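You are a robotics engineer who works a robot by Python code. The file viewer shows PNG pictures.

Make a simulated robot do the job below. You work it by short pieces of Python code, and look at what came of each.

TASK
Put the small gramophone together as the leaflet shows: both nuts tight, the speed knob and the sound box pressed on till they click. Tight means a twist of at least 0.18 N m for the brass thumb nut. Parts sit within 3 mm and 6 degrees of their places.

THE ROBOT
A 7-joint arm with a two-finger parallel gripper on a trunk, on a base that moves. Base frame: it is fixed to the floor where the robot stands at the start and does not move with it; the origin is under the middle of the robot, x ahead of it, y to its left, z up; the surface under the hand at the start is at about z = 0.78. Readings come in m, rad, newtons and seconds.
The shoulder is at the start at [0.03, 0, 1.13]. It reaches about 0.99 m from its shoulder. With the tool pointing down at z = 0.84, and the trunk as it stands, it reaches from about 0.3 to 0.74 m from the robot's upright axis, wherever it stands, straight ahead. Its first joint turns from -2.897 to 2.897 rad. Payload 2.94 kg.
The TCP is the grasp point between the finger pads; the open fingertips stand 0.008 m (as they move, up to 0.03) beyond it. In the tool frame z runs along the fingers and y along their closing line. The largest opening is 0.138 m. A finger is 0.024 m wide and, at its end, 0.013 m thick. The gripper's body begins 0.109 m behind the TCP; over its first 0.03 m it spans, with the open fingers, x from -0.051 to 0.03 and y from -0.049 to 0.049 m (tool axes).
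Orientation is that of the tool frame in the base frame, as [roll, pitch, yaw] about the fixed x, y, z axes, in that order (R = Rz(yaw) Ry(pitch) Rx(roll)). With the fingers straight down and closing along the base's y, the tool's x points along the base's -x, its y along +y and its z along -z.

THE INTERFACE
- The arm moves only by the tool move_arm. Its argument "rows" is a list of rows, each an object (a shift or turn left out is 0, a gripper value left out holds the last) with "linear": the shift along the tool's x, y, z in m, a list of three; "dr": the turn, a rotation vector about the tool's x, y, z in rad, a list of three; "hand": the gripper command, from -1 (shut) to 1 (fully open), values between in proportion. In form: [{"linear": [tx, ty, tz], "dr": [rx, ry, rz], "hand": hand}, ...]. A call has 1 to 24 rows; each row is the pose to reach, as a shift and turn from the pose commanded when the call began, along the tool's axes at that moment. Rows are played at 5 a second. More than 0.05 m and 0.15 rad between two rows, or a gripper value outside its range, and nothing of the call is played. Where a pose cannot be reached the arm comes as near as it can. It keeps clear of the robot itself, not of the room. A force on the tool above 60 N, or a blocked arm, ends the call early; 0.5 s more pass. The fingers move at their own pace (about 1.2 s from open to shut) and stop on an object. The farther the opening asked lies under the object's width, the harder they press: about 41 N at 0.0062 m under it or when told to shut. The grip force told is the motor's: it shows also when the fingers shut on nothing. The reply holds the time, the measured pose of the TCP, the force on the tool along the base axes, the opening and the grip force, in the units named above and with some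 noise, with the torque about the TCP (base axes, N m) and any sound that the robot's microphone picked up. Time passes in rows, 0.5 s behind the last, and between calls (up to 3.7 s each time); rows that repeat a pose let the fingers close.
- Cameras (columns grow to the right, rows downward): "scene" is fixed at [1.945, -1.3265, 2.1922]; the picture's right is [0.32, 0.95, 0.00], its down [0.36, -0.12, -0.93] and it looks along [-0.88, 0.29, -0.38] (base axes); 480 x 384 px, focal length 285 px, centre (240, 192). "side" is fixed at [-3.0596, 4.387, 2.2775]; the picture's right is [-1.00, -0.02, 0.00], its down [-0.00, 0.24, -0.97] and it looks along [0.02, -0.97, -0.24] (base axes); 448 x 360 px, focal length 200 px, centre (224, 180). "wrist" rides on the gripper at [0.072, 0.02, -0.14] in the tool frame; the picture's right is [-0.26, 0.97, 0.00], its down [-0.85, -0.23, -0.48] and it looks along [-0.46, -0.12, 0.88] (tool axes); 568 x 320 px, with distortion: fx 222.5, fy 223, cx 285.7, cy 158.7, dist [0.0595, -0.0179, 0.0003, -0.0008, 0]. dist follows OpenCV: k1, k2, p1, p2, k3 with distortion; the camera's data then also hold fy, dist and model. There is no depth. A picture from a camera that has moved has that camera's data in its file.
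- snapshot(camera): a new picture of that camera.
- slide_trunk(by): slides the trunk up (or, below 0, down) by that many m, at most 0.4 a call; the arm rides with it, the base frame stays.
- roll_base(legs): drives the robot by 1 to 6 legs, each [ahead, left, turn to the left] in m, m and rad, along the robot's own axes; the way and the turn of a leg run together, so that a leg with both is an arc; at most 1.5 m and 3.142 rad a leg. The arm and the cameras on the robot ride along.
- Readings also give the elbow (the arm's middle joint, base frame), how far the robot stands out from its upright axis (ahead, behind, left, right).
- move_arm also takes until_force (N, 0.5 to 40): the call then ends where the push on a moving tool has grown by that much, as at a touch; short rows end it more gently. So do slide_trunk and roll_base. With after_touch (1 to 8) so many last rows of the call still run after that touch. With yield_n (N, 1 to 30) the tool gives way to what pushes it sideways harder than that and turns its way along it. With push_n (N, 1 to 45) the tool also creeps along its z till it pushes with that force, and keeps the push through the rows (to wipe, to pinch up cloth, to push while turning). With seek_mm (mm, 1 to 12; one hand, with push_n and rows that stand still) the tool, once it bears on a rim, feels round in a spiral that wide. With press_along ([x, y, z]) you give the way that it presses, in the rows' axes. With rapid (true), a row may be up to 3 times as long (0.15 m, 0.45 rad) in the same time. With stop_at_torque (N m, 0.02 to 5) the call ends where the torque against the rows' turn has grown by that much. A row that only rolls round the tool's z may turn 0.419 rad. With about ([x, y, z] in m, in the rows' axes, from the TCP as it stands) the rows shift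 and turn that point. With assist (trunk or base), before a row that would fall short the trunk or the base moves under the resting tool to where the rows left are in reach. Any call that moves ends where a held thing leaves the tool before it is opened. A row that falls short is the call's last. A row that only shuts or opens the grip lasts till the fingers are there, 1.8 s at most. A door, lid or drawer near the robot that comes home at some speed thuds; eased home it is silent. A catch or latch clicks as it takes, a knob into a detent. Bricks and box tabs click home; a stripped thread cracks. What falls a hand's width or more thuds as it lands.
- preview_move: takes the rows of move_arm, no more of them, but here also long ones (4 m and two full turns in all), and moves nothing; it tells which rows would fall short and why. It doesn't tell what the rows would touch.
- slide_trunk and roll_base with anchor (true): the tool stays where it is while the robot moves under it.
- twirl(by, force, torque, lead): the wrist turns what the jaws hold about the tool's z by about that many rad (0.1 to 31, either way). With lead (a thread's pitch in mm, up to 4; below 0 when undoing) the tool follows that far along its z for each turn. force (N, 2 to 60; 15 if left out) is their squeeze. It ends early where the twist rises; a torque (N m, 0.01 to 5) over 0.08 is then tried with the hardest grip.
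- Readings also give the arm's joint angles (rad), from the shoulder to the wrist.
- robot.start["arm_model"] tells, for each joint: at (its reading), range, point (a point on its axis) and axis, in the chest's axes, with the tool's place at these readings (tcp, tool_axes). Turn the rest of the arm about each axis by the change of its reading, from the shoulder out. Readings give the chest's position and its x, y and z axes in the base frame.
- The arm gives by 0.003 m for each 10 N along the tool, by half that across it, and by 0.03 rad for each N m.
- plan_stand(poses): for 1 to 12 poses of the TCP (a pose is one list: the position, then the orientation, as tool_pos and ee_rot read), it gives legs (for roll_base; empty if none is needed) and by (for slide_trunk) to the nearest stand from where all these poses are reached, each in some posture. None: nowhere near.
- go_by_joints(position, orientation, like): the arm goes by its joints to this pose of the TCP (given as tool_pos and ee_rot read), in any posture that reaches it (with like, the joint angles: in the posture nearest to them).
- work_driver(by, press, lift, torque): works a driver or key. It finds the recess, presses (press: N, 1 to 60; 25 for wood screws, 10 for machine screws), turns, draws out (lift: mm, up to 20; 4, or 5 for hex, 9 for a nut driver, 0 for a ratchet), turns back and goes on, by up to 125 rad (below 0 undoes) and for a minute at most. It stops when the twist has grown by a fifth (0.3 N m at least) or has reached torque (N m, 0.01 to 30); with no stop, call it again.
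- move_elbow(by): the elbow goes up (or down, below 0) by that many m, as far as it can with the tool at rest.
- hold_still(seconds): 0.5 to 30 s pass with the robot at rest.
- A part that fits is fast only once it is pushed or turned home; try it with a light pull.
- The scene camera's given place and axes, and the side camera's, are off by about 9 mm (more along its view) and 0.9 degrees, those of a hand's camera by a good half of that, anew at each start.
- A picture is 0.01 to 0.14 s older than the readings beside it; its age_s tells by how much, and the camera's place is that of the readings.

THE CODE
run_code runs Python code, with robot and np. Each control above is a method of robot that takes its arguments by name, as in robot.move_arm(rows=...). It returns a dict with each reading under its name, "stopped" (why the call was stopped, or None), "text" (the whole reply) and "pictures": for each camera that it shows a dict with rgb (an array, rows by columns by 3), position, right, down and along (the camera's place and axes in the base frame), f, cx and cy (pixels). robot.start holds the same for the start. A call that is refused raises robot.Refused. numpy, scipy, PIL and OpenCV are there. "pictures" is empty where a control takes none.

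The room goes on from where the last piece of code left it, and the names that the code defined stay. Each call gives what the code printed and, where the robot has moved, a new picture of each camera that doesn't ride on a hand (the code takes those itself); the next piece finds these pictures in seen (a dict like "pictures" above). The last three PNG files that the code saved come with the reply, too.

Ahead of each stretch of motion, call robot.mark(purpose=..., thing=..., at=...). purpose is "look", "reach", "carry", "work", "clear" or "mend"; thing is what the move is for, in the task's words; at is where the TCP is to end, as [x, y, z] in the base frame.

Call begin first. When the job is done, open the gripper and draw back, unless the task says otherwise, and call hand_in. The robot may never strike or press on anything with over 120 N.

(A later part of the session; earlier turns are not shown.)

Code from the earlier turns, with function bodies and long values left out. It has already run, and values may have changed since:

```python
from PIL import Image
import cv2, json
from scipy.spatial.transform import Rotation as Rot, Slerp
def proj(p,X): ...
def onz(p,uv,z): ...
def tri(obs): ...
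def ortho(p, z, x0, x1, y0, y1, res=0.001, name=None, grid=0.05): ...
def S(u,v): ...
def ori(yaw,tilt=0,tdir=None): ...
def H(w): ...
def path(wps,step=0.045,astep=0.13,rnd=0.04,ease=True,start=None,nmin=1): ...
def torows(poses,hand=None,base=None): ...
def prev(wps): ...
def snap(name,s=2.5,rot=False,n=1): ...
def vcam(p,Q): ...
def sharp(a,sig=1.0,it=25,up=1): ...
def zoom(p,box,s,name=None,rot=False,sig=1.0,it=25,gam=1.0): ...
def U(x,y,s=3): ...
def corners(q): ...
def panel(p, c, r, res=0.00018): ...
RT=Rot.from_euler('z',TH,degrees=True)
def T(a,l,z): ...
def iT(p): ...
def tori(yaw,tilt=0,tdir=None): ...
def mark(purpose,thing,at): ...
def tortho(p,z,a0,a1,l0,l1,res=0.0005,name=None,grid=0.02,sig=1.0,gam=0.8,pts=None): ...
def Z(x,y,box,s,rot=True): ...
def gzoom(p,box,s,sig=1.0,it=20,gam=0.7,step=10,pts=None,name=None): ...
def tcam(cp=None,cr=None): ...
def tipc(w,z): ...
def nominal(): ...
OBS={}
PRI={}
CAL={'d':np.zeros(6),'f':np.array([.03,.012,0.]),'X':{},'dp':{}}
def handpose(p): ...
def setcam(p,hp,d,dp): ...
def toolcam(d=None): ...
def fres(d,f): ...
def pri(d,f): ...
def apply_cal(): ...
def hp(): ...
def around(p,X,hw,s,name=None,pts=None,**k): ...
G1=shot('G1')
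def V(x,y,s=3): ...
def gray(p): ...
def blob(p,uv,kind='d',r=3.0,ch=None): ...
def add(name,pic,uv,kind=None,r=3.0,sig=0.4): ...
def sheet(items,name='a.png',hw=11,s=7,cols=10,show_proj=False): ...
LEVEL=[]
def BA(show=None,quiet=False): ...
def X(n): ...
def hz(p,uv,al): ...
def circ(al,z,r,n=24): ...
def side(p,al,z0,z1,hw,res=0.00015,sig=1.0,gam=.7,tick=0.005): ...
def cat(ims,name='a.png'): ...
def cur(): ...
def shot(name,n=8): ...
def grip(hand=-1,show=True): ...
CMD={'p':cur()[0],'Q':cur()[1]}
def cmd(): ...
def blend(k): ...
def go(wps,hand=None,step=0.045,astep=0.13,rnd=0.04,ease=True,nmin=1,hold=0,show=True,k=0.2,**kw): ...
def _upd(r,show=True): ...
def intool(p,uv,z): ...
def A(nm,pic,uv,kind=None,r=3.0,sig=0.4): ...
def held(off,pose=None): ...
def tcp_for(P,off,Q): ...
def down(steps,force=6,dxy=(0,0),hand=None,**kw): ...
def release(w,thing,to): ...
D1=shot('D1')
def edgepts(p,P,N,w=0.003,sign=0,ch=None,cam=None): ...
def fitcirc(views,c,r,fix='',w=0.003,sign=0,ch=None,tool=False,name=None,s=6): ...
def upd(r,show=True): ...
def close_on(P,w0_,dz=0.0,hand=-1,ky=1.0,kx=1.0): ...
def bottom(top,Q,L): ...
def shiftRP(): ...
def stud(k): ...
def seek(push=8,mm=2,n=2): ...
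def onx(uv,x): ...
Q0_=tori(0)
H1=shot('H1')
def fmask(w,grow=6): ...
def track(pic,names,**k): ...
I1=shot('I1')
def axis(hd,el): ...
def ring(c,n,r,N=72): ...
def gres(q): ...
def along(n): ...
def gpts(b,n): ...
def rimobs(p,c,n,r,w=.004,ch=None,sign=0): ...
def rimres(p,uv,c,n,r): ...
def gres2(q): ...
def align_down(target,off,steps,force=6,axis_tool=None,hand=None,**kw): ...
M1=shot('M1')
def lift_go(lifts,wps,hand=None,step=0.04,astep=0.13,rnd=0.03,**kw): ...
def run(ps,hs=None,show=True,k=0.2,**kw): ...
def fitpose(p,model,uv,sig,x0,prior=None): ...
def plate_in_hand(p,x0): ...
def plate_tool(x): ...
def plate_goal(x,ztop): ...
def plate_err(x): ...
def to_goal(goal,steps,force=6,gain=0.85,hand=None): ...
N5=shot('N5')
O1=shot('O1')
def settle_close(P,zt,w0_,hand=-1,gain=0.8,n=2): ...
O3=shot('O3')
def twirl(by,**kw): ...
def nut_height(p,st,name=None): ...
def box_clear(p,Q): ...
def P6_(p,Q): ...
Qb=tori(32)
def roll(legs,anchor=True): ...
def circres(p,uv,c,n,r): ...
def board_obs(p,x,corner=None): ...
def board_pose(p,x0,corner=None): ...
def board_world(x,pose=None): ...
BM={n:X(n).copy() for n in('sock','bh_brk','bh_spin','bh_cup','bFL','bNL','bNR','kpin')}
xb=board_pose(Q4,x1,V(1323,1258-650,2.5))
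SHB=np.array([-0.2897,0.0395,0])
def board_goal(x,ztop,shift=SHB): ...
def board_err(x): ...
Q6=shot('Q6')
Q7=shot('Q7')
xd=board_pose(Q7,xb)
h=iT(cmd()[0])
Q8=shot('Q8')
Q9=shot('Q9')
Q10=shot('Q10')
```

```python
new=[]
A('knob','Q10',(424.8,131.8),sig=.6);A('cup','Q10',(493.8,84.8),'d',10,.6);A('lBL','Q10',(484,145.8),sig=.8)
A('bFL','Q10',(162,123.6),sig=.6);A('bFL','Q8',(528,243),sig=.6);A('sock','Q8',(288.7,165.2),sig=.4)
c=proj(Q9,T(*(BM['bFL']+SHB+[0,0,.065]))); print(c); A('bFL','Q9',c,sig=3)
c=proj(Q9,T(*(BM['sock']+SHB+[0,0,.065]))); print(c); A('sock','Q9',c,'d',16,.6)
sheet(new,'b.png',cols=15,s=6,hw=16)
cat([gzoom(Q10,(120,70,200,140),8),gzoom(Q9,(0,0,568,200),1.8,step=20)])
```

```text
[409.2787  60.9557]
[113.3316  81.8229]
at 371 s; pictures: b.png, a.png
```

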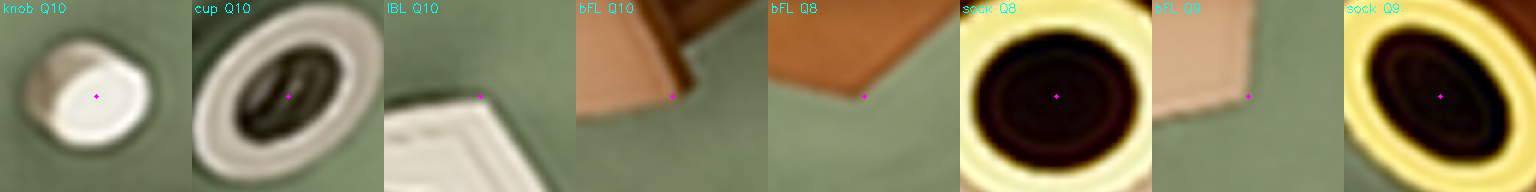

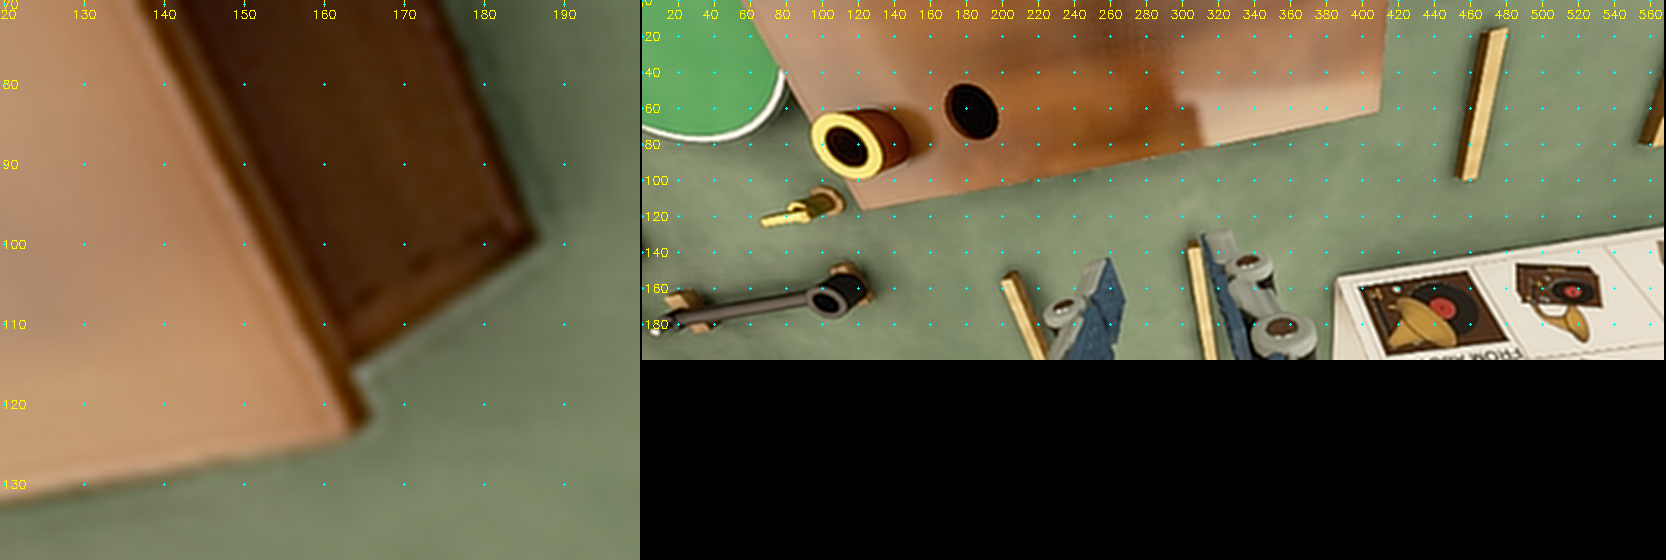

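```python
add('bFL','Q10',(163.4,124.0),sig=.5);add('bFL','Q8',(527.2,243.2),sig=.6);add('bFL','Q9',(409.2,61.2),sig=.5);add('knob','Q10',(425.6,132.6),sig=.5)
add('bh_cup','Q9',(183,61.5),'d',18,.5);add('bFR','Q9',(121.8,117),sig=.6); LEVEL.append(('bFL','bFR','bh_cup')); add('lBR','Q9',(386,152.5),sig=.8); add('lBR','Q8',(412.5,262.5),sig=1)
BA(['bFL','bFR','bh_cup','sock','knob','cup'])
kb=X('knob').copy()
for yaw in(0,20,45): print(yaw,[round(float((T(kb[0],kb[1],0.812)+tori(yaw).apply(v)-CAL['X']['lBR'])@T(-.868,0,.497)),3) for v in([-.051,.049,-.109],[-.051,-.049,-.109],[-.012,.035,.03],[-.012,-.035,.03],[-.015,-.045,-.015])])
go([(T(kb[0]-.012,kb[1]-.005,0.885),tori(0)),(T(kb[0],kb[1],0.84),tori(0)),(T(kb[0],kb[1],0.818),tori(0))],hand=H(0.04),rnd=0.025)
R1=shot('R1')
gzoom(R1,(200,100,380,220),6,step=10,name='b.png',pts=[proj(R1,CAL['X']['knob'])]);
```

```text
cal [  6.49   1.66   7.27   7.17 -12.22   4.41  28.47  11.82   0.83] sd [0.2 0.2 0.4 0.6 0.8 0.6 0.7 0.2 0.2] rms 0.39
bFL       [467.  289.4 872.7] sd [0.5 0.6 0.9] Q10:0.1 Q8:0.4 Q9:0.1
bFR       [468.  -20.7 872.7] sd [1.  1.3 0.9] Q9:0.0
bh_cup    [426.   69.3 872.7] sd [0.7 1.  0.9] Q9:0.0
sock      [430.   12.5 900. ] sd [0.7 0.6 1.1] Q8:0.1 Q9:0.3
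knob      [574.3 627.4 794.6] sd [1.  0.7 1. ] B:0.8 G1:0.6 D1:0.3 H1:0.6 M1:0.5 Q10:0.1
cup       [518.6 702.6 799.2] sd [0.8 0.7 0.9] B:0.1 G1:0.2 H1:0.3 M1:0.1 Q10:0.3
0 [0.066, 0.066, 0.031, 0.031, 0.051]
20 [0.083, 0.054, 0.042, 0.021, 0.038]
45 [0.109, 0.049, 0.056, 0.013, 0.027]
t373.4 F [0.2, 0.1, -0.9] T [0.03, 0.03, 0.02] w 0.0406 g 0.1 | stop: None 
    at [574.1 629.7 816.5] meas-cmd mm [-0.2  2.3 -1.5] mrad [-3.  1. -3.] F(table) [ 0.2  0.1 -0.9]
R1 hand [573.8 629.2 816.5] yaw -0.2 z [-0.0009 -0.0021]
at 373 s; pictures: scene, side, b.png
```

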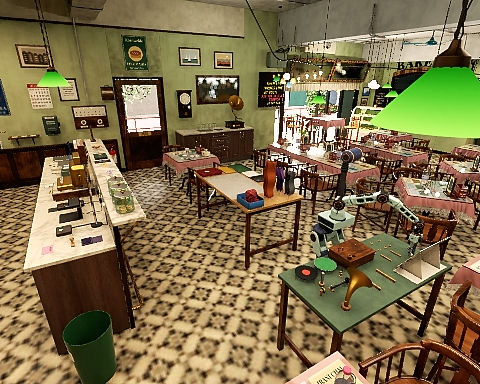

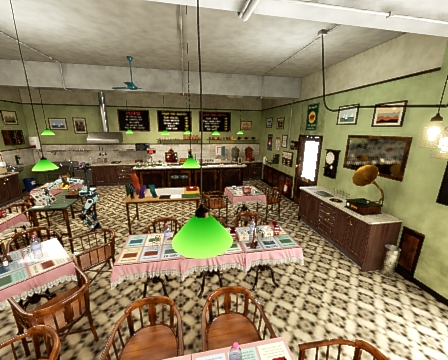

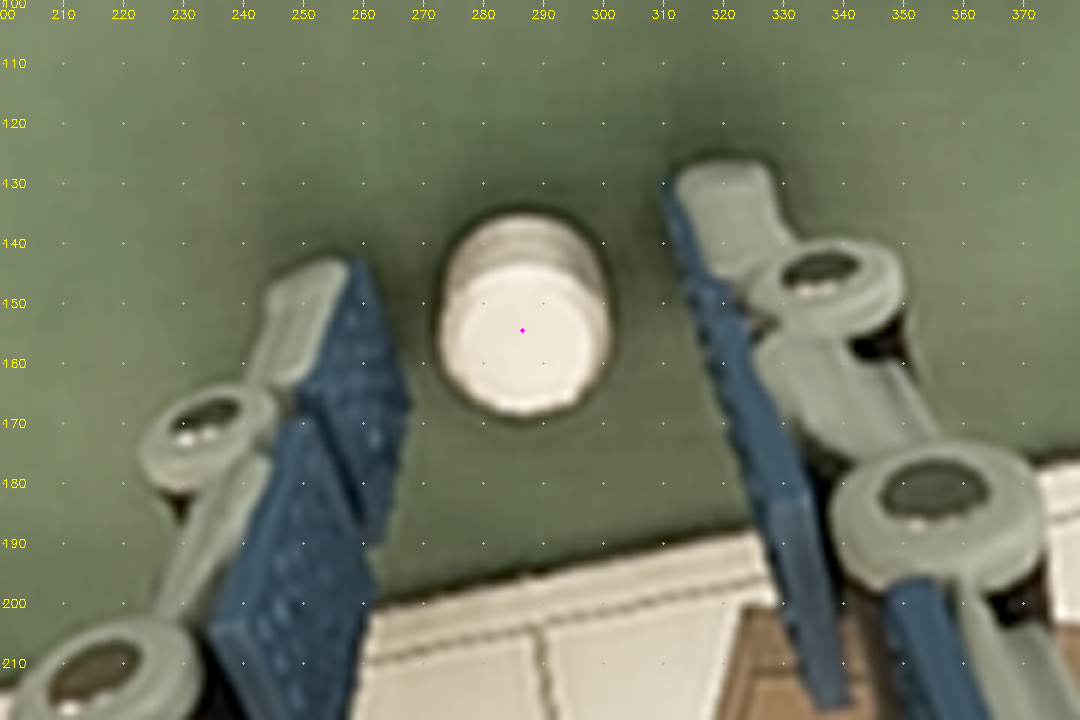

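```python
def wall(p,P0,P1,z0,z1,res=0.00012,gam=.6,tick=.002):
    P0=np.array(P0);P1=np.array(P1); L=np.linalg.norm(P1-P0); ss=np.arange(0,L,res*2.5); zs=np.arange(z1,z0,-res)
    G=np.zeros((len(zs),len(ss),3)); G[...,:2]=P0+(P1-P0)/L*ss[None,:,None]; G[...,2]=zs[:,None]
    uv=np.nan_to_num(proj(p,G@RT.as_matrix().T),nan=-100).astype(np.float32)
    im=np.clip(cv2.remap(sharp(p['f32'],1.0,20),uv[...,0],uv[...,1],cv2.INTER_CUBIC),0,255); im=np.ascontiguousarray((255*(im/255)**gam).astype(np.uint8))
    for z in np.arange(np.ceil(z0/tick)*tick,z1,tick):
        i=int((z1-z)/res); cv2.putText(im,'%.0f'%(z*1000),(0,i+4),0,0.35,(0,255,255),1); cv2.line(im,(28,i),(40,i),(0,255,255),1)
    return im
cat([wall(N5,(.5283,.05),(.5283,-.07),.785,.82),wall(O3,(.5283,.26),(.5283,.14),.785,.82),wall(O1,(.53,.2492),(.65,.2492),.785,.82),wall(Q10,(.36,.2894),(.48,.2894),.85,.885)])
```

```text
at 373 s; pictures: a.png
```

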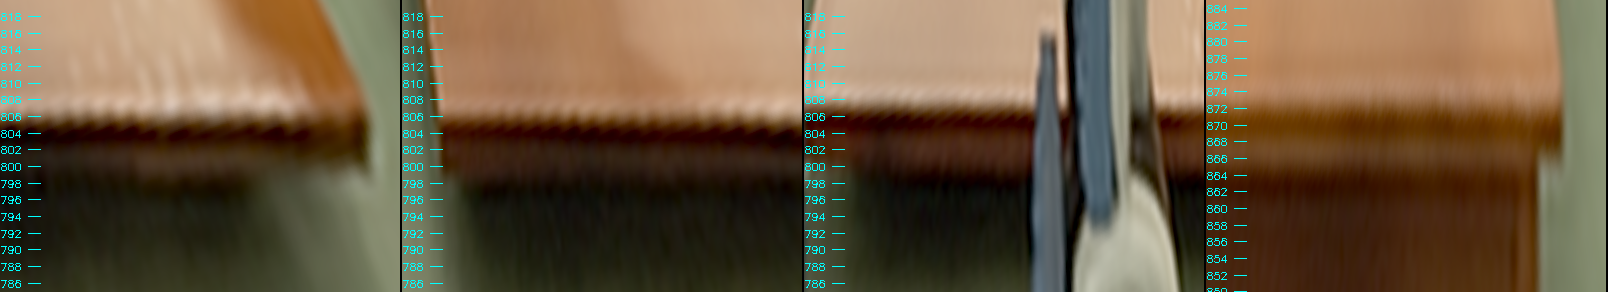

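```python
ck=fitcirc([(R1,-90,90),(Q10,0,360),(H1,-80,80),(D1,-80,80),(I1,-60,100)],X('knob'),0.0105,w=.003,ch=(.3,0,.7),sign=-1,name='a.png',s=8)
add('knob','R1',(286.8,156.3),sig=.5); BA(['knob'],quiet=True)
kb=X('knob').copy()
settle_close(kb,0.8118-kb[2],0.040,hand=-1,gain=0.65)
R2=shot('R2'); zt=R2['hand'][0][2]-kb[2]
ct=fitcirc([(R2,130,230),(R2,-50,50)],[0,0,zt],0.0105,fix='z',w=.002,ch=(.3,0,.7),sign=-1,tool=True)
gzoom(R2,(250,120,330,190),8,name='b.png',pts=proj(toolcam(),np.r_[ring(ct[:3],np.array([0,0,1.]),ct[3],24)[0],ring(ct[:3]+[0,0,kb[2]-.778],np.array([0,0,1.]),ct[3],24)[0]]));
```

```text
circle [574.91 626.86 795.76  11.1 ] mad 0.44 382
knob      [575.1 627.4 794.4] sd [0.8 0.5 0.9] B:0.8 G1:0.5 D1:0.4 H1:0.5 M1:0.5 Q10:0.4 R1:0.3
offset in tool [-1.9 -1.8  4.4]
t375.4 F [0.5, 0.3, -0.3] T [0.0, -0.03, -0.04] w 0.0215 g 40.8 | stop: None 
    at [575.8 628.3 812.7] meas-cmd mm [ 0.4  1.7 -0.6] mrad [-0. -1. -2.] F(table) [ 0.2  0.1 -0.2]
R2 hand [575.4 628.3 812.4] yaw -0.2 z [0.0015 0.0003]
circle [-0.56 -0.33 17.99 10.92] mad 0.19 80
at 375 s; pictures: scene, side, a.png, b.png
```

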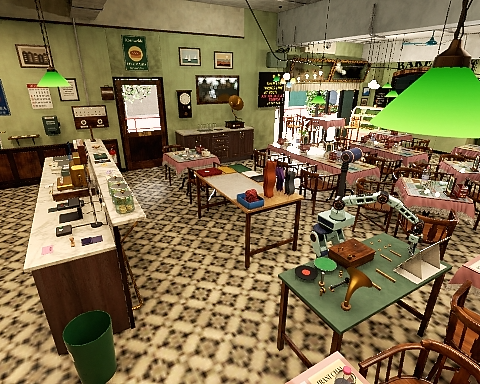

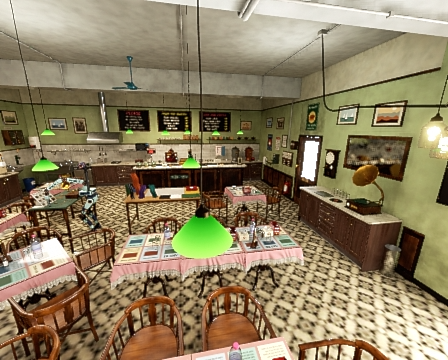

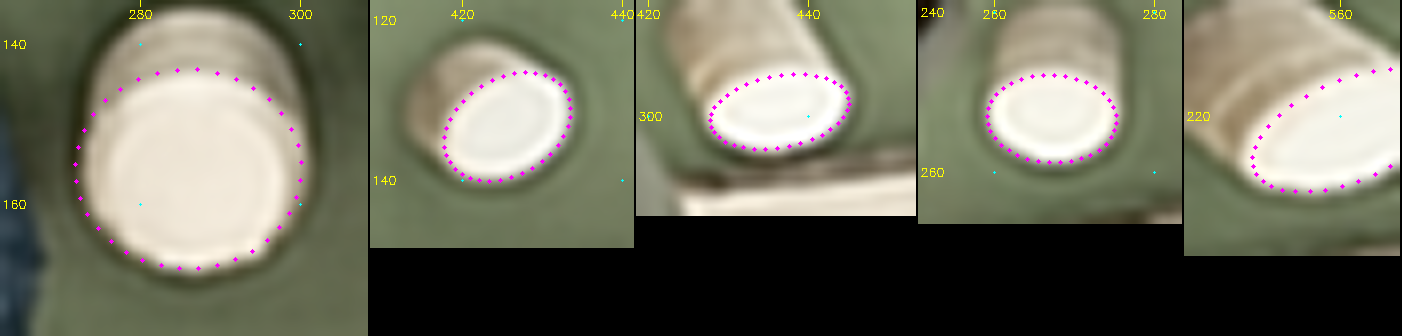

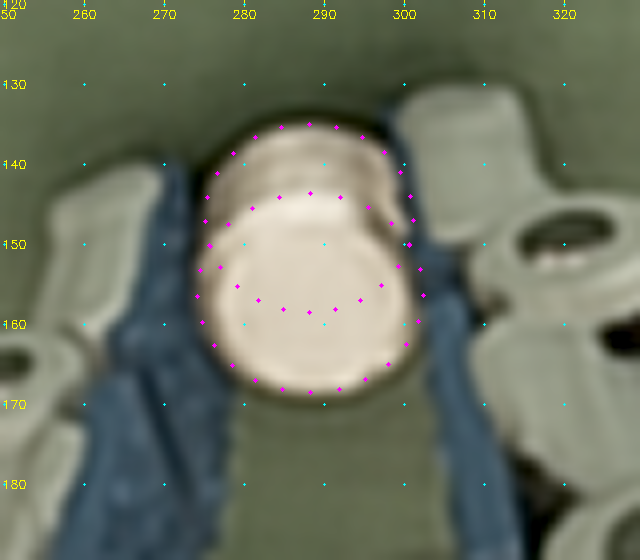

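```python
off=np.array([-0.0002,-0.0002,0.0344]); OBS['o_knob']=OBS.pop('knob'); CAL['X']['o_knob']=CAL['X'].pop('knob')
def BP(k): return BM[k]+SHB+[0,0,0.0657]
kp=BP('kpin'); print(kp)
h=iT(cmd()[0]); q=tcp_for(kp+[0,0,.029],off,Q0_)
mark('carry','speed knob',q-[0,0,0.038])
lift_go([8],[(T(h[0]-.02,h[1]-.02,0.93),Q0_),(T(.42,.38,0.98),Q0_),(q+T(.004,.01,0.03),Q0_),(q,Q0_)],step=0.045)
R3=shot('R3')
gzoom(R3,(0,0,568,320),2.5,step=20,name='b.png',pts=proj(R3,np.array([T(*BP(k)) for k in BM]+[CAL['X']['stip'],CAL['X']['btip'],CAL['X']['tt']])));
```

```text
[0.2678 0.0816 0.8822]
t379.7 F [-0.1, 1.0, 0.6] T [0.04, 0.01, 0.0] w 0.0215 g 40.6 | stop: None 
    at [266.8  80.7 946.5] meas-cmd mm [-0.8 -1.   0.9] mrad [-1. -1. -3.] F(table) [0.1 1.  0.6]
R3 hand [266.6  80.9 946.2] yaw -0.1 z [ 0.0006 -0.0003]
at 380 s; pictures: scene, side, b.png
```

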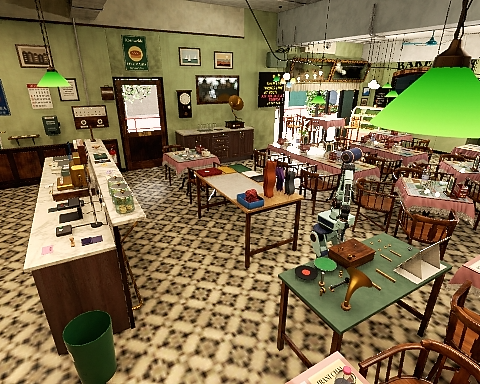

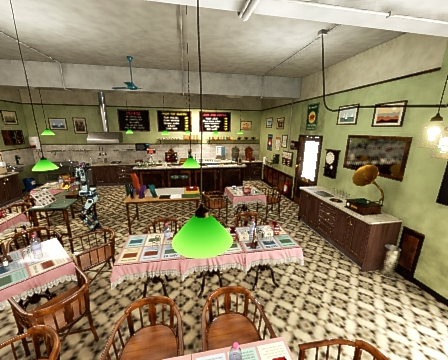

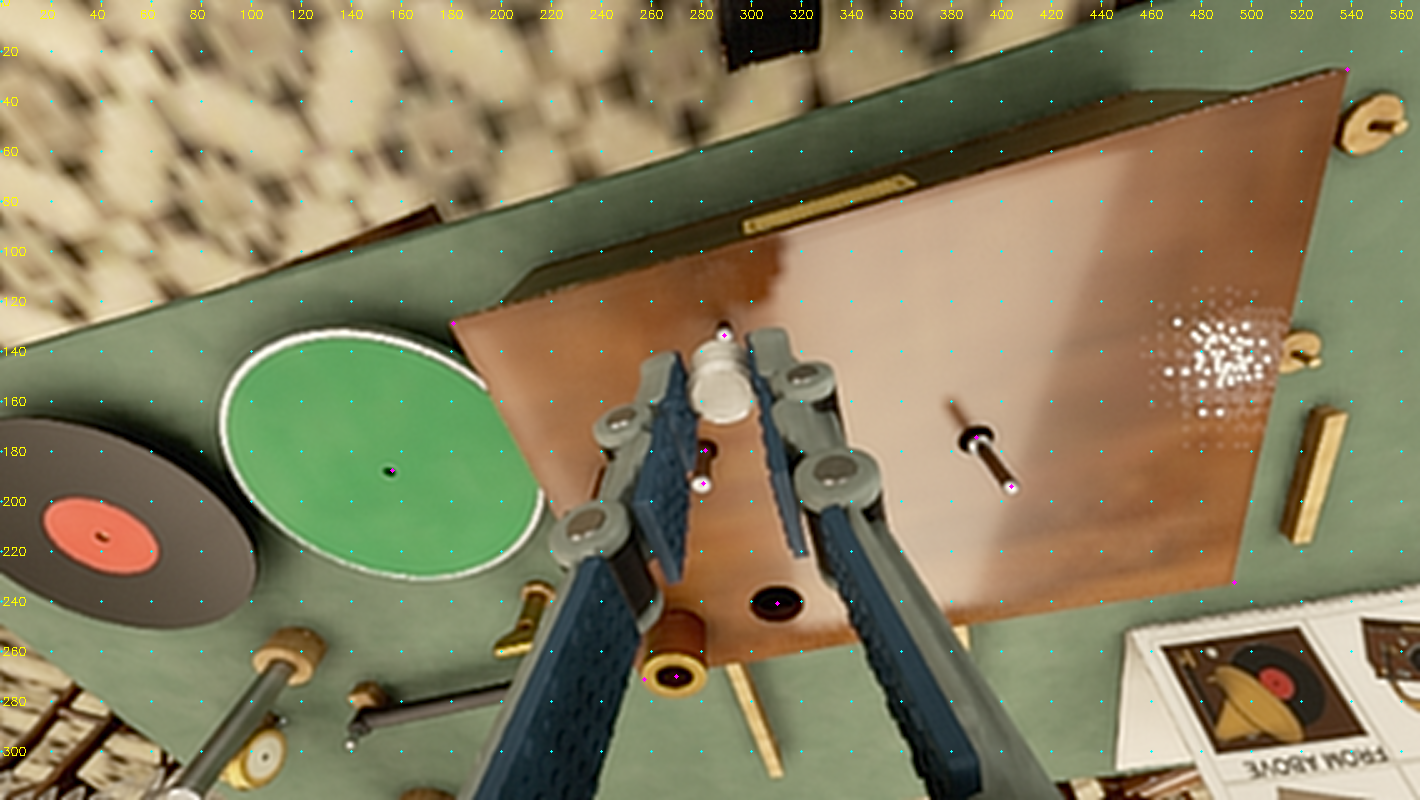

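```python
new=[]
A('kpin','R3',(289.2,133.3),'b',3,.4);A('stip','R3',(403.8,194),'b',4);A('btip','R3',(280.3,193),'b',5);A('bh_cup','R3',(310.3,241),'d',11,.5);A('sock','R3',(269.8,270),'d',8,.6)
A('tt','R3',(155.8,187.5),'d',3.5);A('rec','R3',(40.8,214.3),sig=.7);A('bNR','R3',(180,128.4),sig=.7);A('bNL','R3',(538.8,26.6),sig=.8);A('bFL','R3',(492.6,232.2),sig=.8)
LEVEL.append(('bFL','bNR','bNL')); PRI['kpin']=(0.8820,0.0004)
sheet(new,'b.png',cols=15,s=6,hw=10)
BA(['kpin','bh_cup','sock','bNR','bNL','bFL','btip','stip','tt','rec'])
def align_down(target,off,steps,force=6,axis_tool=None,hand=None,fade=0.5,**kw):
    a,Q=cmd(); ah,Qh=cur(); dR=Rot.identity()
    if axis_tool is not None:
        v=Qh.apply(np.array(axis_tool)/np.linalg.norm(axis_tool)); dR=Rot.from_rotvec(np.cross(v,[0,0,-1.]))
    e=T(*target)-(ah+(dR*Qh).apply(off)); print('error',(iT(e)*1000).round(1),'tracking',(iT(ah-a)*1000).round(1),'righting mrad',(iT(dR.as_rotvec())*1000).round(0))
    e=e+fade*(ah-a); e[2]=0
    z=np.cumsum(steps)/1000
    r=run([(a+e-[0,0,t],dR*Q) for t in z],hand,until_force=force,**kw)
    print('    went down %.1f of %.1f; held point'%((ah[2]-cur()[0][2])*1000,z[-1]*1000),(held(off)*1000).round(1)); return r
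r=align_down(X('kpin'),off,[3,5,5,5,4,3,2,1.5,1.3,1.2,1.2,1.2,1.2,1.2,1.2,1.2,1.2],force=5)
R4=shot('R4'); track('R4',['stip','btip','tt'],name=None); print(held(off)*1000)
```

```text
cal [  6.5    1.67   7.25   7.16 -12.19   4.47  28.5   11.83   0.83] sd [0.2 0.2 0.4 0.6 0.8 0.6 0.7 0.2 0.2] rms 0.40
kpin      [267.6  82.1 882. ] sd [0.6 0.5 0.4] R3:0.0
bh_cup    [426.   68.3 872.4] sd [0.6 0.6 0.7] Q9:0.2 R3:0.3
sock      [429.8  12.2 900.6] sd [0.6 0.5 0.9] Q8:0.2 Q9:0.3 R3:0.2
bNR       [237.8 -20.1 872.4] sd [0.8 0.9 0.7] R3:0.0
bNL       [237.9 288.7 872.4] sd [0.7 1.  0.7] R3:0.0
bFL       [467.  289.3 872.4] sd [0.5 0.6 0.7] Q10:0.2 Q8:0.3 Q9:0.1 R3:0.5
btip      [322.5  57.4 896.5] sd [0.2 0.2 0.4] F3:0.4 E3:0.3 H3:0.1 I3:0.1 K1:0.1 K2:0.1 K4:0.1 M3:0.1 P4:0.2 P5:0.1 P7:0.2 R3:0.1
stip      [348.1 174.  905.8] sd [0.2 0.2 0.5] O3:0.1 N7:0.2 N6:0.1 P4:0.2 P7:0.1 R3:0.2
tt        [ 328.  -136.2  810.3] sd [0.4 0.8 0.8] C1:0.2 w0:0.2 D3:0.1 E3:0.1 H3:0.2 K1:0.1 K2:0.1 M3:0.2 N4:0.1 R3:0.3
rec       [ 328.  -336.4  803.7] sd [0.8 1.9 1.5] F3:0.3 w0:0.0 D3:0.2 N4:0.2 R3:0.2
error [  1.1   1.  -29. ] tracking [-1.1 -0.2 -0.4] righting mrad [0. 0. 0.]
t382.7 F [-0.7, 0.0, -1.2] T [0.01, 0.0, 0.05] w 0.0215 g 41.0 | stop: stopped in row 12: the force on the tool changed by as much as was asked; the commanded pose now lies on the row's line, as far along as the tool got 
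    at [268.6  81.3 914.9] meas-cmd mm [ 0.7 -1.1  0. ] mrad [-0. -1. -2.] F(table) [-0.7  0.1 -1.2]
    went down 30.5 of 39.4; held point [268.8  81.1 880.5]
R4 hand [268.3  81.5 914.4] yaw -0.1 z [0.0013 0.0003]
R4 hand [268.   82.  913.9] z [0.0011 0.0008] res {'stip': 0.1, 'tt': 0.2}
[268.2864  81.8296 879.5132]
at 383 s; pictures: scene, side, b.png
```

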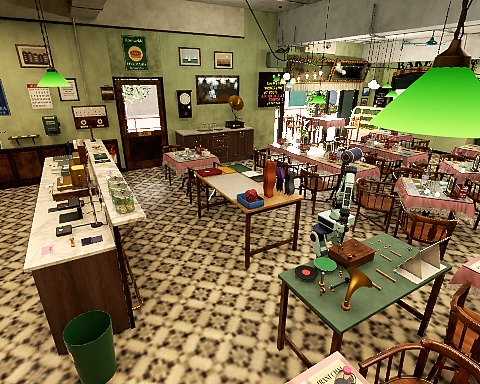

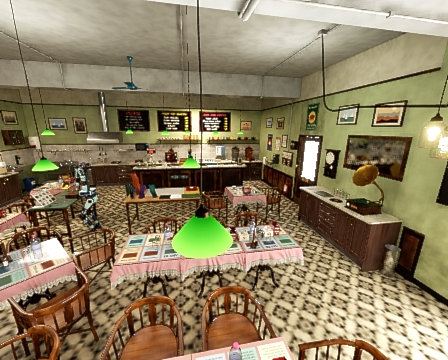

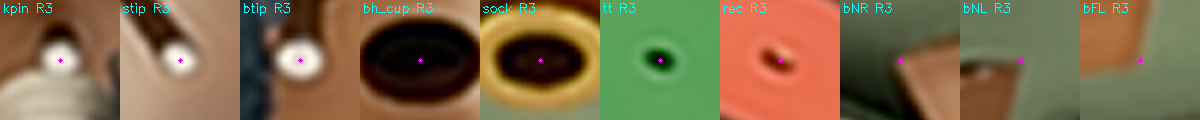

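```python
mark('work','speed knob',cmd()[0]-[0,0,0.0075])
r=down([0.6]+[1.0]*20,force=30,dxy=(-0.0004,0.0001)); print(r['text']); print(held(off)*1000)
R5=shot('R5'); cat([gzoom(p,(245,110,335,195),8) for p in(R4,R5)],'b.png')
```

```text
t387.3 F [-3.4, 1.5, 27.2] T [0.1, 0.08, 0.04] w 0.0215 g 40.8 | stop: None heard: snap
    at [269.   82.2 904. ] meas-cmd mm [ 1.3 -0.1  9.7] mrad [-2. -5.  3.] F(table) [-3.   2.1 27.2]
    went down 9.9 of 20.6
t: 387.3
tool_pos: [0.2472, 0.1342, 0.904]
ee_rot: [-3.139, 0.005, -2.939]
ft_force: [-3.4, 1.5, 27.2]
torque: [0.1, 0.08, 0.04]
gripper_width: 0.0215
grip_force: 40.8
joint angles: [0.431, 0.269, -0.33, 2.396, 0.188, 0.494, -0.908]
elbow: [0.0904, 0.2559, 1.4672]
joints allow a turn about the tool's z of: [4.887, -3.316]
trunk travel left (down, up): [-0.349, 0.105]
robot x, y, heading: [-0.0583, 0.2873, 0.21]
stands out: [0.317, 0.283, 0.283, 0.283]
chest position: [-0.0602, 0.2883, 1.1275]
chest axes: [[0.9782, 0.2075, 0.0015], [-0.2075, 0.9782, -0.0013], [-0.0017, 0.0009, 1.0]]
heard: snap
[269.3651  81.9337 869.6021]
R5 hand [268.4  81.8 903.7] yaw 0.0 z [ 0.0053 -0.002 ]
at 387 s; pictures: scene, side, b.png
```

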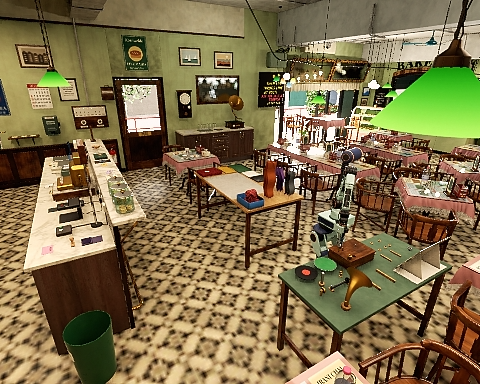

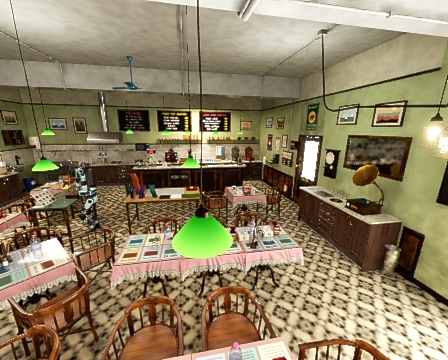

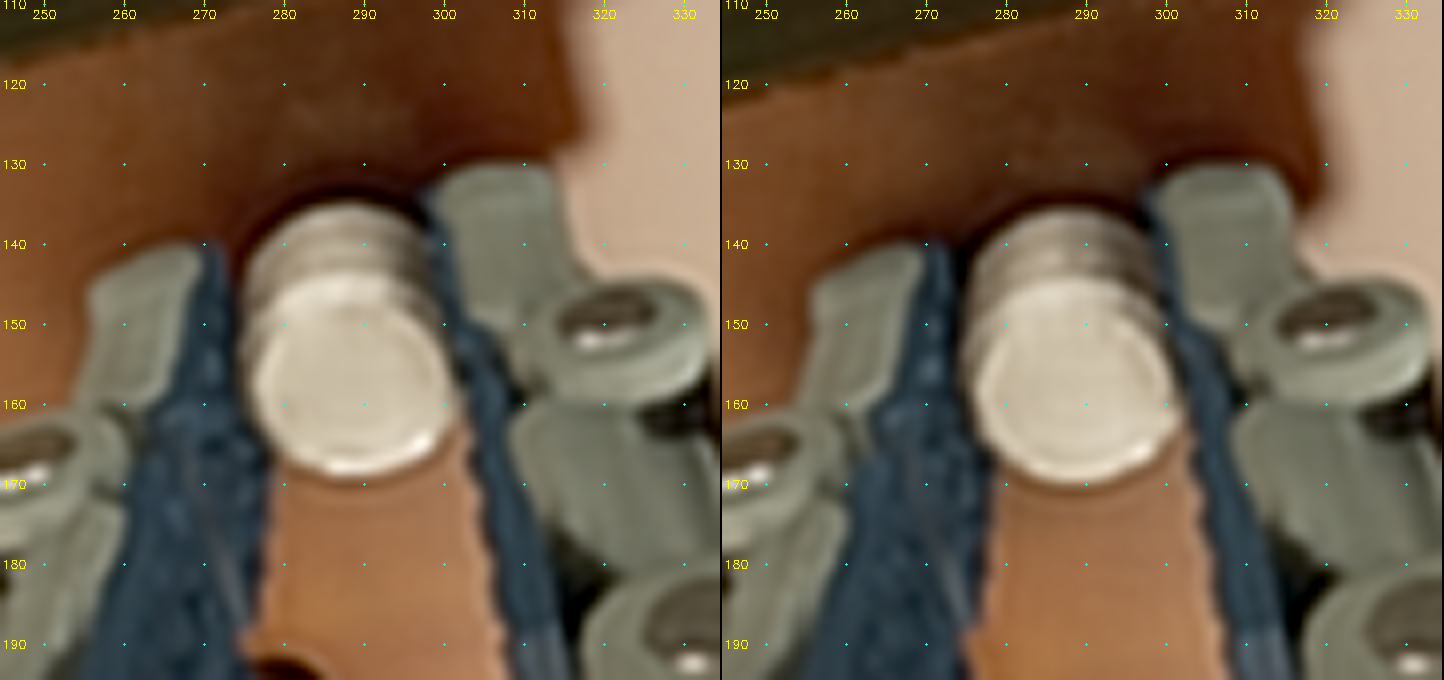

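```python
CMD['p']=CMD['p']-T(0.0010,0,0.0097); CMD['Q']=Q0_
mark('work','speed knob',cur()[0]+[0,0,0.002])
a,Q=cmd(); r=run([(a+[0,0,z/1000],Q) for z in(4,8,10.5,11.7,11.7,11.7,11.7)],k=0.0)
R6=shot('R6'); cat([gzoom(p,(245,100,335,195),8) for p in(R5,R6)],'b.png'); print(r.get('mean force'))
```

```text
t388.8 F [-0.1, -0.4, -1.4] T [-0.09, 0.01, -0.01] w 0.0215 g 41.2 | stop: None 
    at [269.9  81.  904.6] meas-cmd mm [ 1.9 -1.2 -1.4] mrad [-2.  0. -1.] F(table) [ 0.2  0.1 -2.6]
R6 hand [269.3  81.2 904.4] yaw -0.1 z [ 0.0005 -0.0014]
[0.14, 0.08, -2.62]
at 389 s; pictures: scene, side, b.png
```

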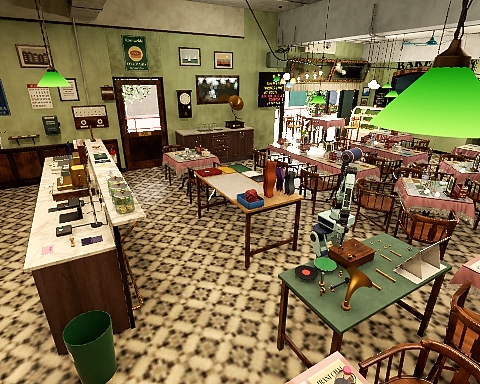

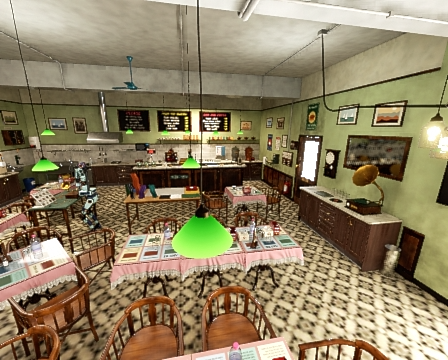

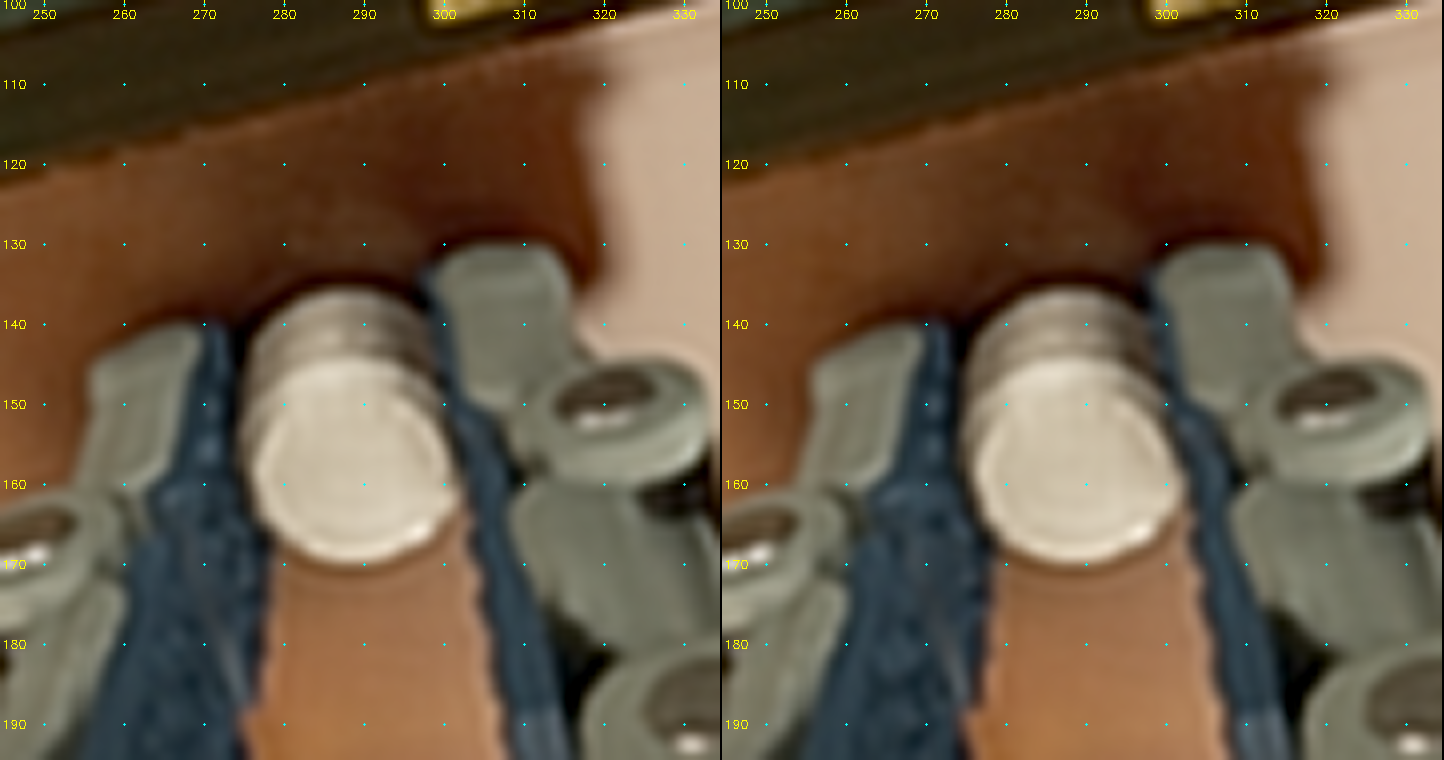

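```python
a,Q=cmd(); mark('clear','speed knob',a+[0,0,0.06])
run([(a-[0,0,0.0013],Q),(a-[0,0,0.0013],Q),(a-[0,0,0.0013],Q)],[-1,H(0.036),H(0.036)],show=False,k=0.3)
h=iT(cmd()[0]); cp=X('cup').copy()
mark('reach','needle cup',T(cp[0],cp[1],0.8195))
go([(T(h[0],h[1],0.96),Q0_),(T(.40,.40,0.96),Q0_),(T(cp[0]-.005,cp[1]-.01,0.90),Q0_),(T(cp[0],cp[1],0.845),Q0_),(T(cp[0],cp[1],0.826),Q0_)],hand=lambda t:H(0.036 if t<.15 else 0.055),rnd=0.03)
S1=shot('S1')
gzoom(S1,(200,100,380,220),6,step=10,name='b.png',pts=[proj(S1,CAL['X']['cup'])]);
```

```text
t394.0 F [1.0, 0.2, -0.6] T [0.04, 0.01, 0.0] w 0.0552 g 0.1 | stop: None 
    at [517.1 702.5 826.2] meas-cmd mm [-1.6 -0.1  0.2] mrad [-3.  6. -0.] F(table) [ 1.  -0.  -0.6]
S1 hand [517.4 702.6 826.4] yaw -0.0 z [-0.0063 -0.0008]
at 394 s; pictures: scene, side, b.png
```

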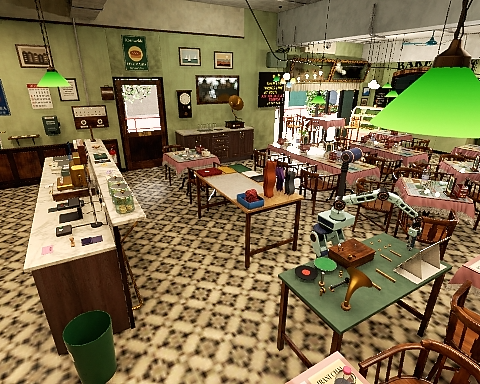

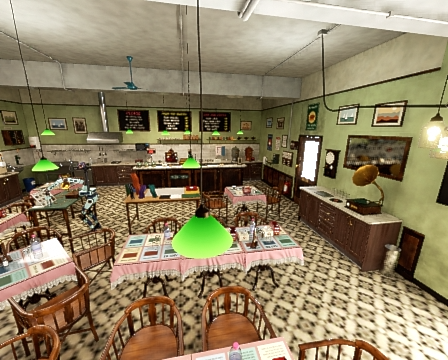

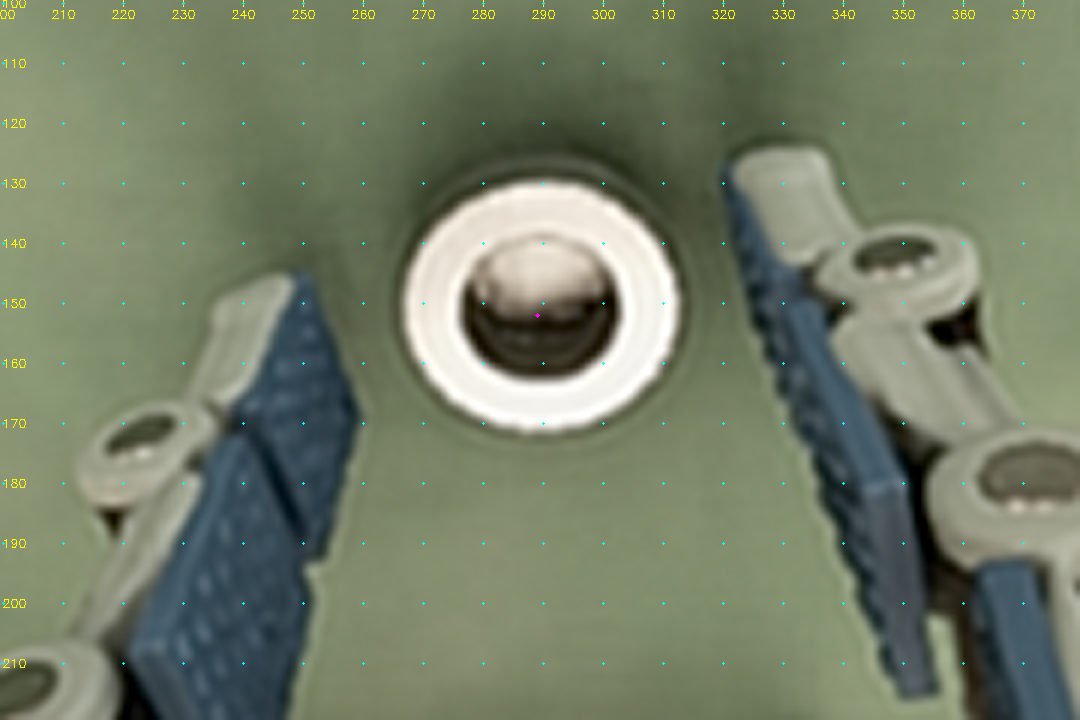

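```python
cc=fitcirc([(S1,0,360),(Q10,0,360),(M1,0,360),(H1,0,360),(G1,0,360)],X('cup'),0.0178,w=.003,ch=(.3,0,.7),sign=-1)
settle_close(cc[:3],0.0203,0.055,hand=H(0.031),gain=0.7)
S2=shot('S2'); zt=S2['hand'][0][2]-cc[2]
ct=fitcirc([(S2,130,230),(S2,-50,50)],[0,0,zt],cc[3],fix='z',w=.002,ch=(.3,0,.7),sign=-1,tool=True)
off=bottom(ct[:3],S2['hand'][1],cc[2]-0.778); OBS['o_cup']=OBS.pop('cup'); CAL['X']['o_cup']=CAL['X'].pop('cup')
Qc=tori(-55); hole=(X('bh_cup')+BP('bh_cup'))/2; print(hole,X('bh_cup'),BP('bh_cup'))
h=iT(cmd()[0]); q=tcp_for(hole+[0,0,.008],off,Qc)
mark('carry','needle cup',q-[0,0,0.017])
lift_go([8],[(T(h[0]-.01,h[1]-.03,0.94),Q0_),(q+T(.003,.02,0.035),Qc),(q+[0,0,0.01],Qc),(q,Qc)],step=0.045)
S3=shot('S3')
gzoom(S3,(0,0,568,320),2.5,step=20,name='b.png',pts=proj(S3,np.array([CAL['X'][k] for k in('stip','btip','tt','sock','bFR','bNR','bh_cup')])));
```

```text
circle [518.93 702.82 798.94  18.59] mad 0.41 720
offset in tool [-1.7  0.3  7.2]
t395.9 F [0.5, -0.7, 0.0] T [-0.02, 0.0, 0.0] w 0.0368 g 30.4 | stop: None 
    at [519.6 702.2 818.4] meas-cmd mm [ 0.  -0.6 -0.4] mrad [ 1.  6. -1.] F(table) [0.1 0.2 0.2]
S2 hand [519.6 702.6 818.2] yaw -0.1 z [-0.006   0.0008]
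circle [-0.16 -0.03 19.25 18.47] mad 0.16 80
[0.4264 0.068  0.8725] [0.426  0.0683 0.8724] [0.4269 0.0676 0.8727]
t400.2 F [-1.1, 0.1, -0.3] T [0.02, 0.03, -0.01] w 0.0368 g 30.3 | stop: None 
    at [424.2  68.8 918.9] meas-cmd mm [-2.1  0.6 -1.8] mrad [ 0.  3. -0.] F(table) [-1.1  0.3 -0.3]
S3 hand [424.7  68.2 918.5] yaw -55.0 z [-0.0027  0.0002]
at 400 s; pictures: scene, side, b.png
```

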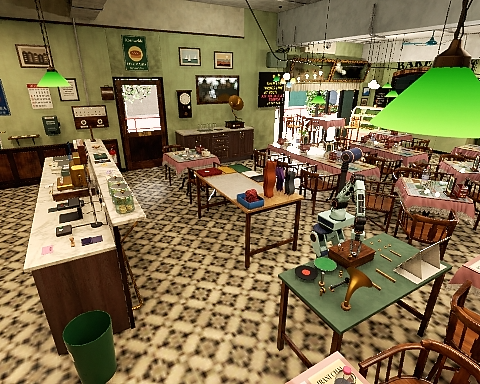

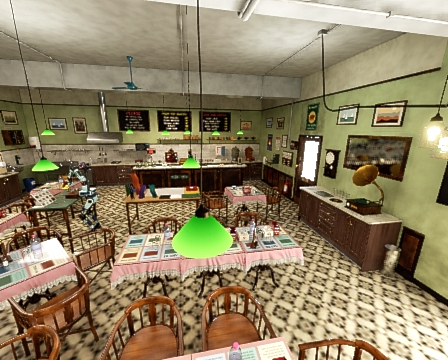

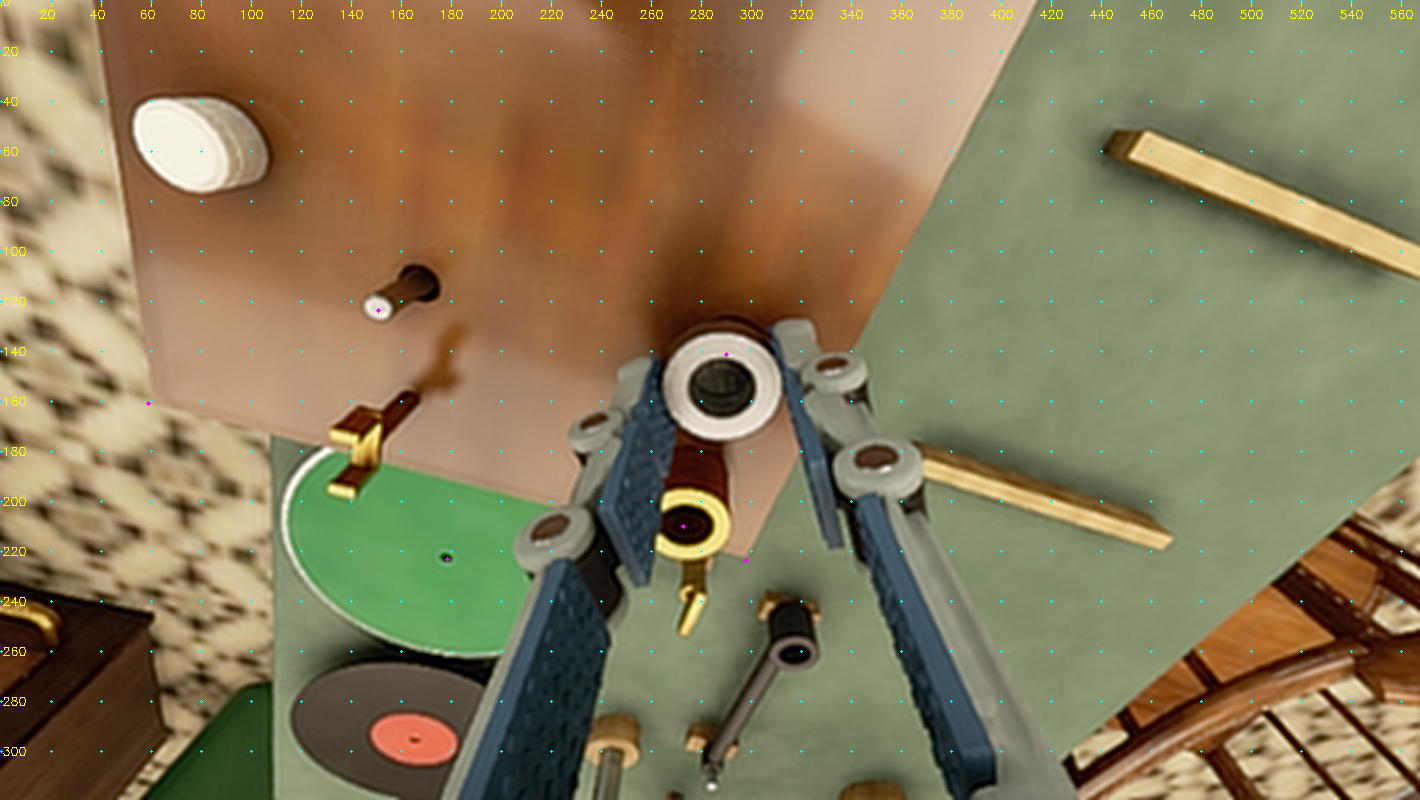

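```python
new=[]
A('btip','S3',(150.5,122.3),'b',6.5);A('tt','S3',(177.7,222.5),'d',3.5);A('rec','S3',(165.8,295.6),sig=.7);A('sock','S3',(274.3,209.3),sig=.6);A('bFR','S3',(297.3,222.2),sig=.6);A('bNR','S3',(61,160),sig=1)
sheet(new,'b.png',cols=15,s=6,hw=14)
BA(['btip','sock','bFR','bNR','bh_cup'])
hole=X('sock')+(BM['bh_cup']-BM['sock']); print(hole); hole=(hole+X('bh_cup')+BP('bh_cup'))/3
r=align_down(hole,off,[1.5,1.5,1.5,1.5,1.3,1.3,1.3,1.3,1.3,1.3,1.3,1.2,1.2,1.2,1.2,1.2],force=5)
```

```text
cal [  6.45   1.67   7.29   7.19 -12.13   4.44  28.47  11.82   0.82] sd [0.2 0.2 0.4 0.6 0.8 0.6 0.7 0.2 0.2] rms 0.40
btip      [322.5  57.4 896.6] sd [0.2 0.2 0.4] F3:0.4 E3:0.3 H3:0.1 I3:0.1 K1:0.1 K2:0.1 K4:0.1 M3:0.1 P4:0.2 P5:0.1 P7:0.2 R3:0.1 S3:0.1
sock      [430.5  12.2 900.1] sd [0.5 0.5 0.8] Q8:0.3 Q9:0.2 R3:0.3 S3:0.9
bFR       [467.8 -21.4 871.9] sd [0.7 0.8 0.7] Q9:0.5 S3:0.6
bNR       [238.4 -20.4 871.9] sd [0.6 0.8 0.7] R3:0.4 S3:0.8
bh_cup    [426.3  68.4 871.9] sd [0.6 0.5 0.7] Q9:0.3 R3:0.4
[0.4262 0.0679 0.872 ]
error [ 1.8  0.3 -6.4] tracking [-1.2 -0.5 -1.6] righting mrad [0. 0. 0.]
t403.6 F [1.1, 0.0, 0.5] T [-0.02, -0.04, -0.03] w 0.0368 g 30.1 | stop: stopped in row 15: the force on the tool changed by as much as was asked; the commanded pose now lies on the row's line, as far along as the tool got 
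    at [426.8  69.5 903.1] meas-cmd mm [-0.2  1.   0. ] mrad [ 0.  3. -0.] F(table) [ 1.1 -0.2  0.5]
    went down 15.7 of 21.1; held point [426.8  69.3 862.9]
at 404 s; pictures: scene, side, b.png
```

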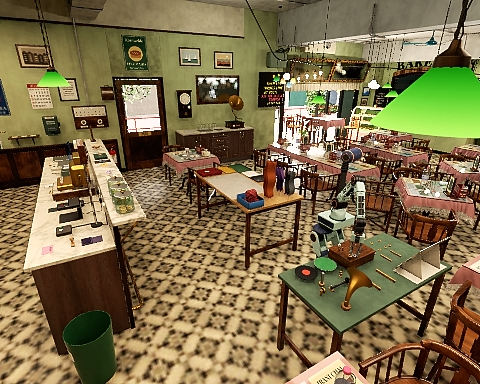

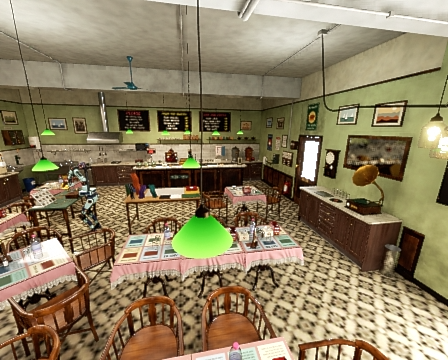

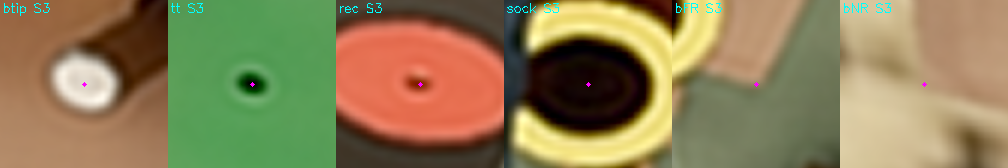

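```python
o_=CAL['X']['lBR']; ll=CAL['X']['lBL']-o_; W_=np.linalg.norm(ll); ll=ll/W_; ll[2]=0
up_=(CAL['X']['lTR']+CAL['X']['lTL'])/2-(CAL['X']['lBR']+CAL['X']['lBL'])/2; up_-=ll*(up_@ll); H_=np.linalg.norm(up_); up_/=H_; print(W_,H_,np.degrees(np.arcsin(up_[2])))
def leaf(p,l0,l1,h0,h1,res=0.00012):
    ls=np.arange(l1,l0,-res); hs=np.arange(h1,h0,-res); G=o_+hs[:,None,None]*up_+ls[None,:,None]*ll
    uv=np.nan_to_num(proj(p,G),nan=-100).astype(np.float32)
    im=np.clip(cv2.remap(sharp(p['f32'],1.0,30),uv[...,0],uv[...,1],cv2.INTER_LANCZOS4),0,255)
    return (255*(im/255)**.65).astype(np.uint8)
Image.fromarray(leaf(O1,0.0,0.125,0.0,0.095,0.0001)).save('a.png')
ims=[leaf(R1,0.21,0.425,0.0,0.10,0.00014),leaf(S1,0.21,0.425,0.0,0.10,0.00014)]
Image.fromarray(np.vstack(ims)).save('b.png')
```

```text
0.42174205796123343 0.30074851152067245 60.503675488247275
at 404 s; pictures: a.png, b.png
```

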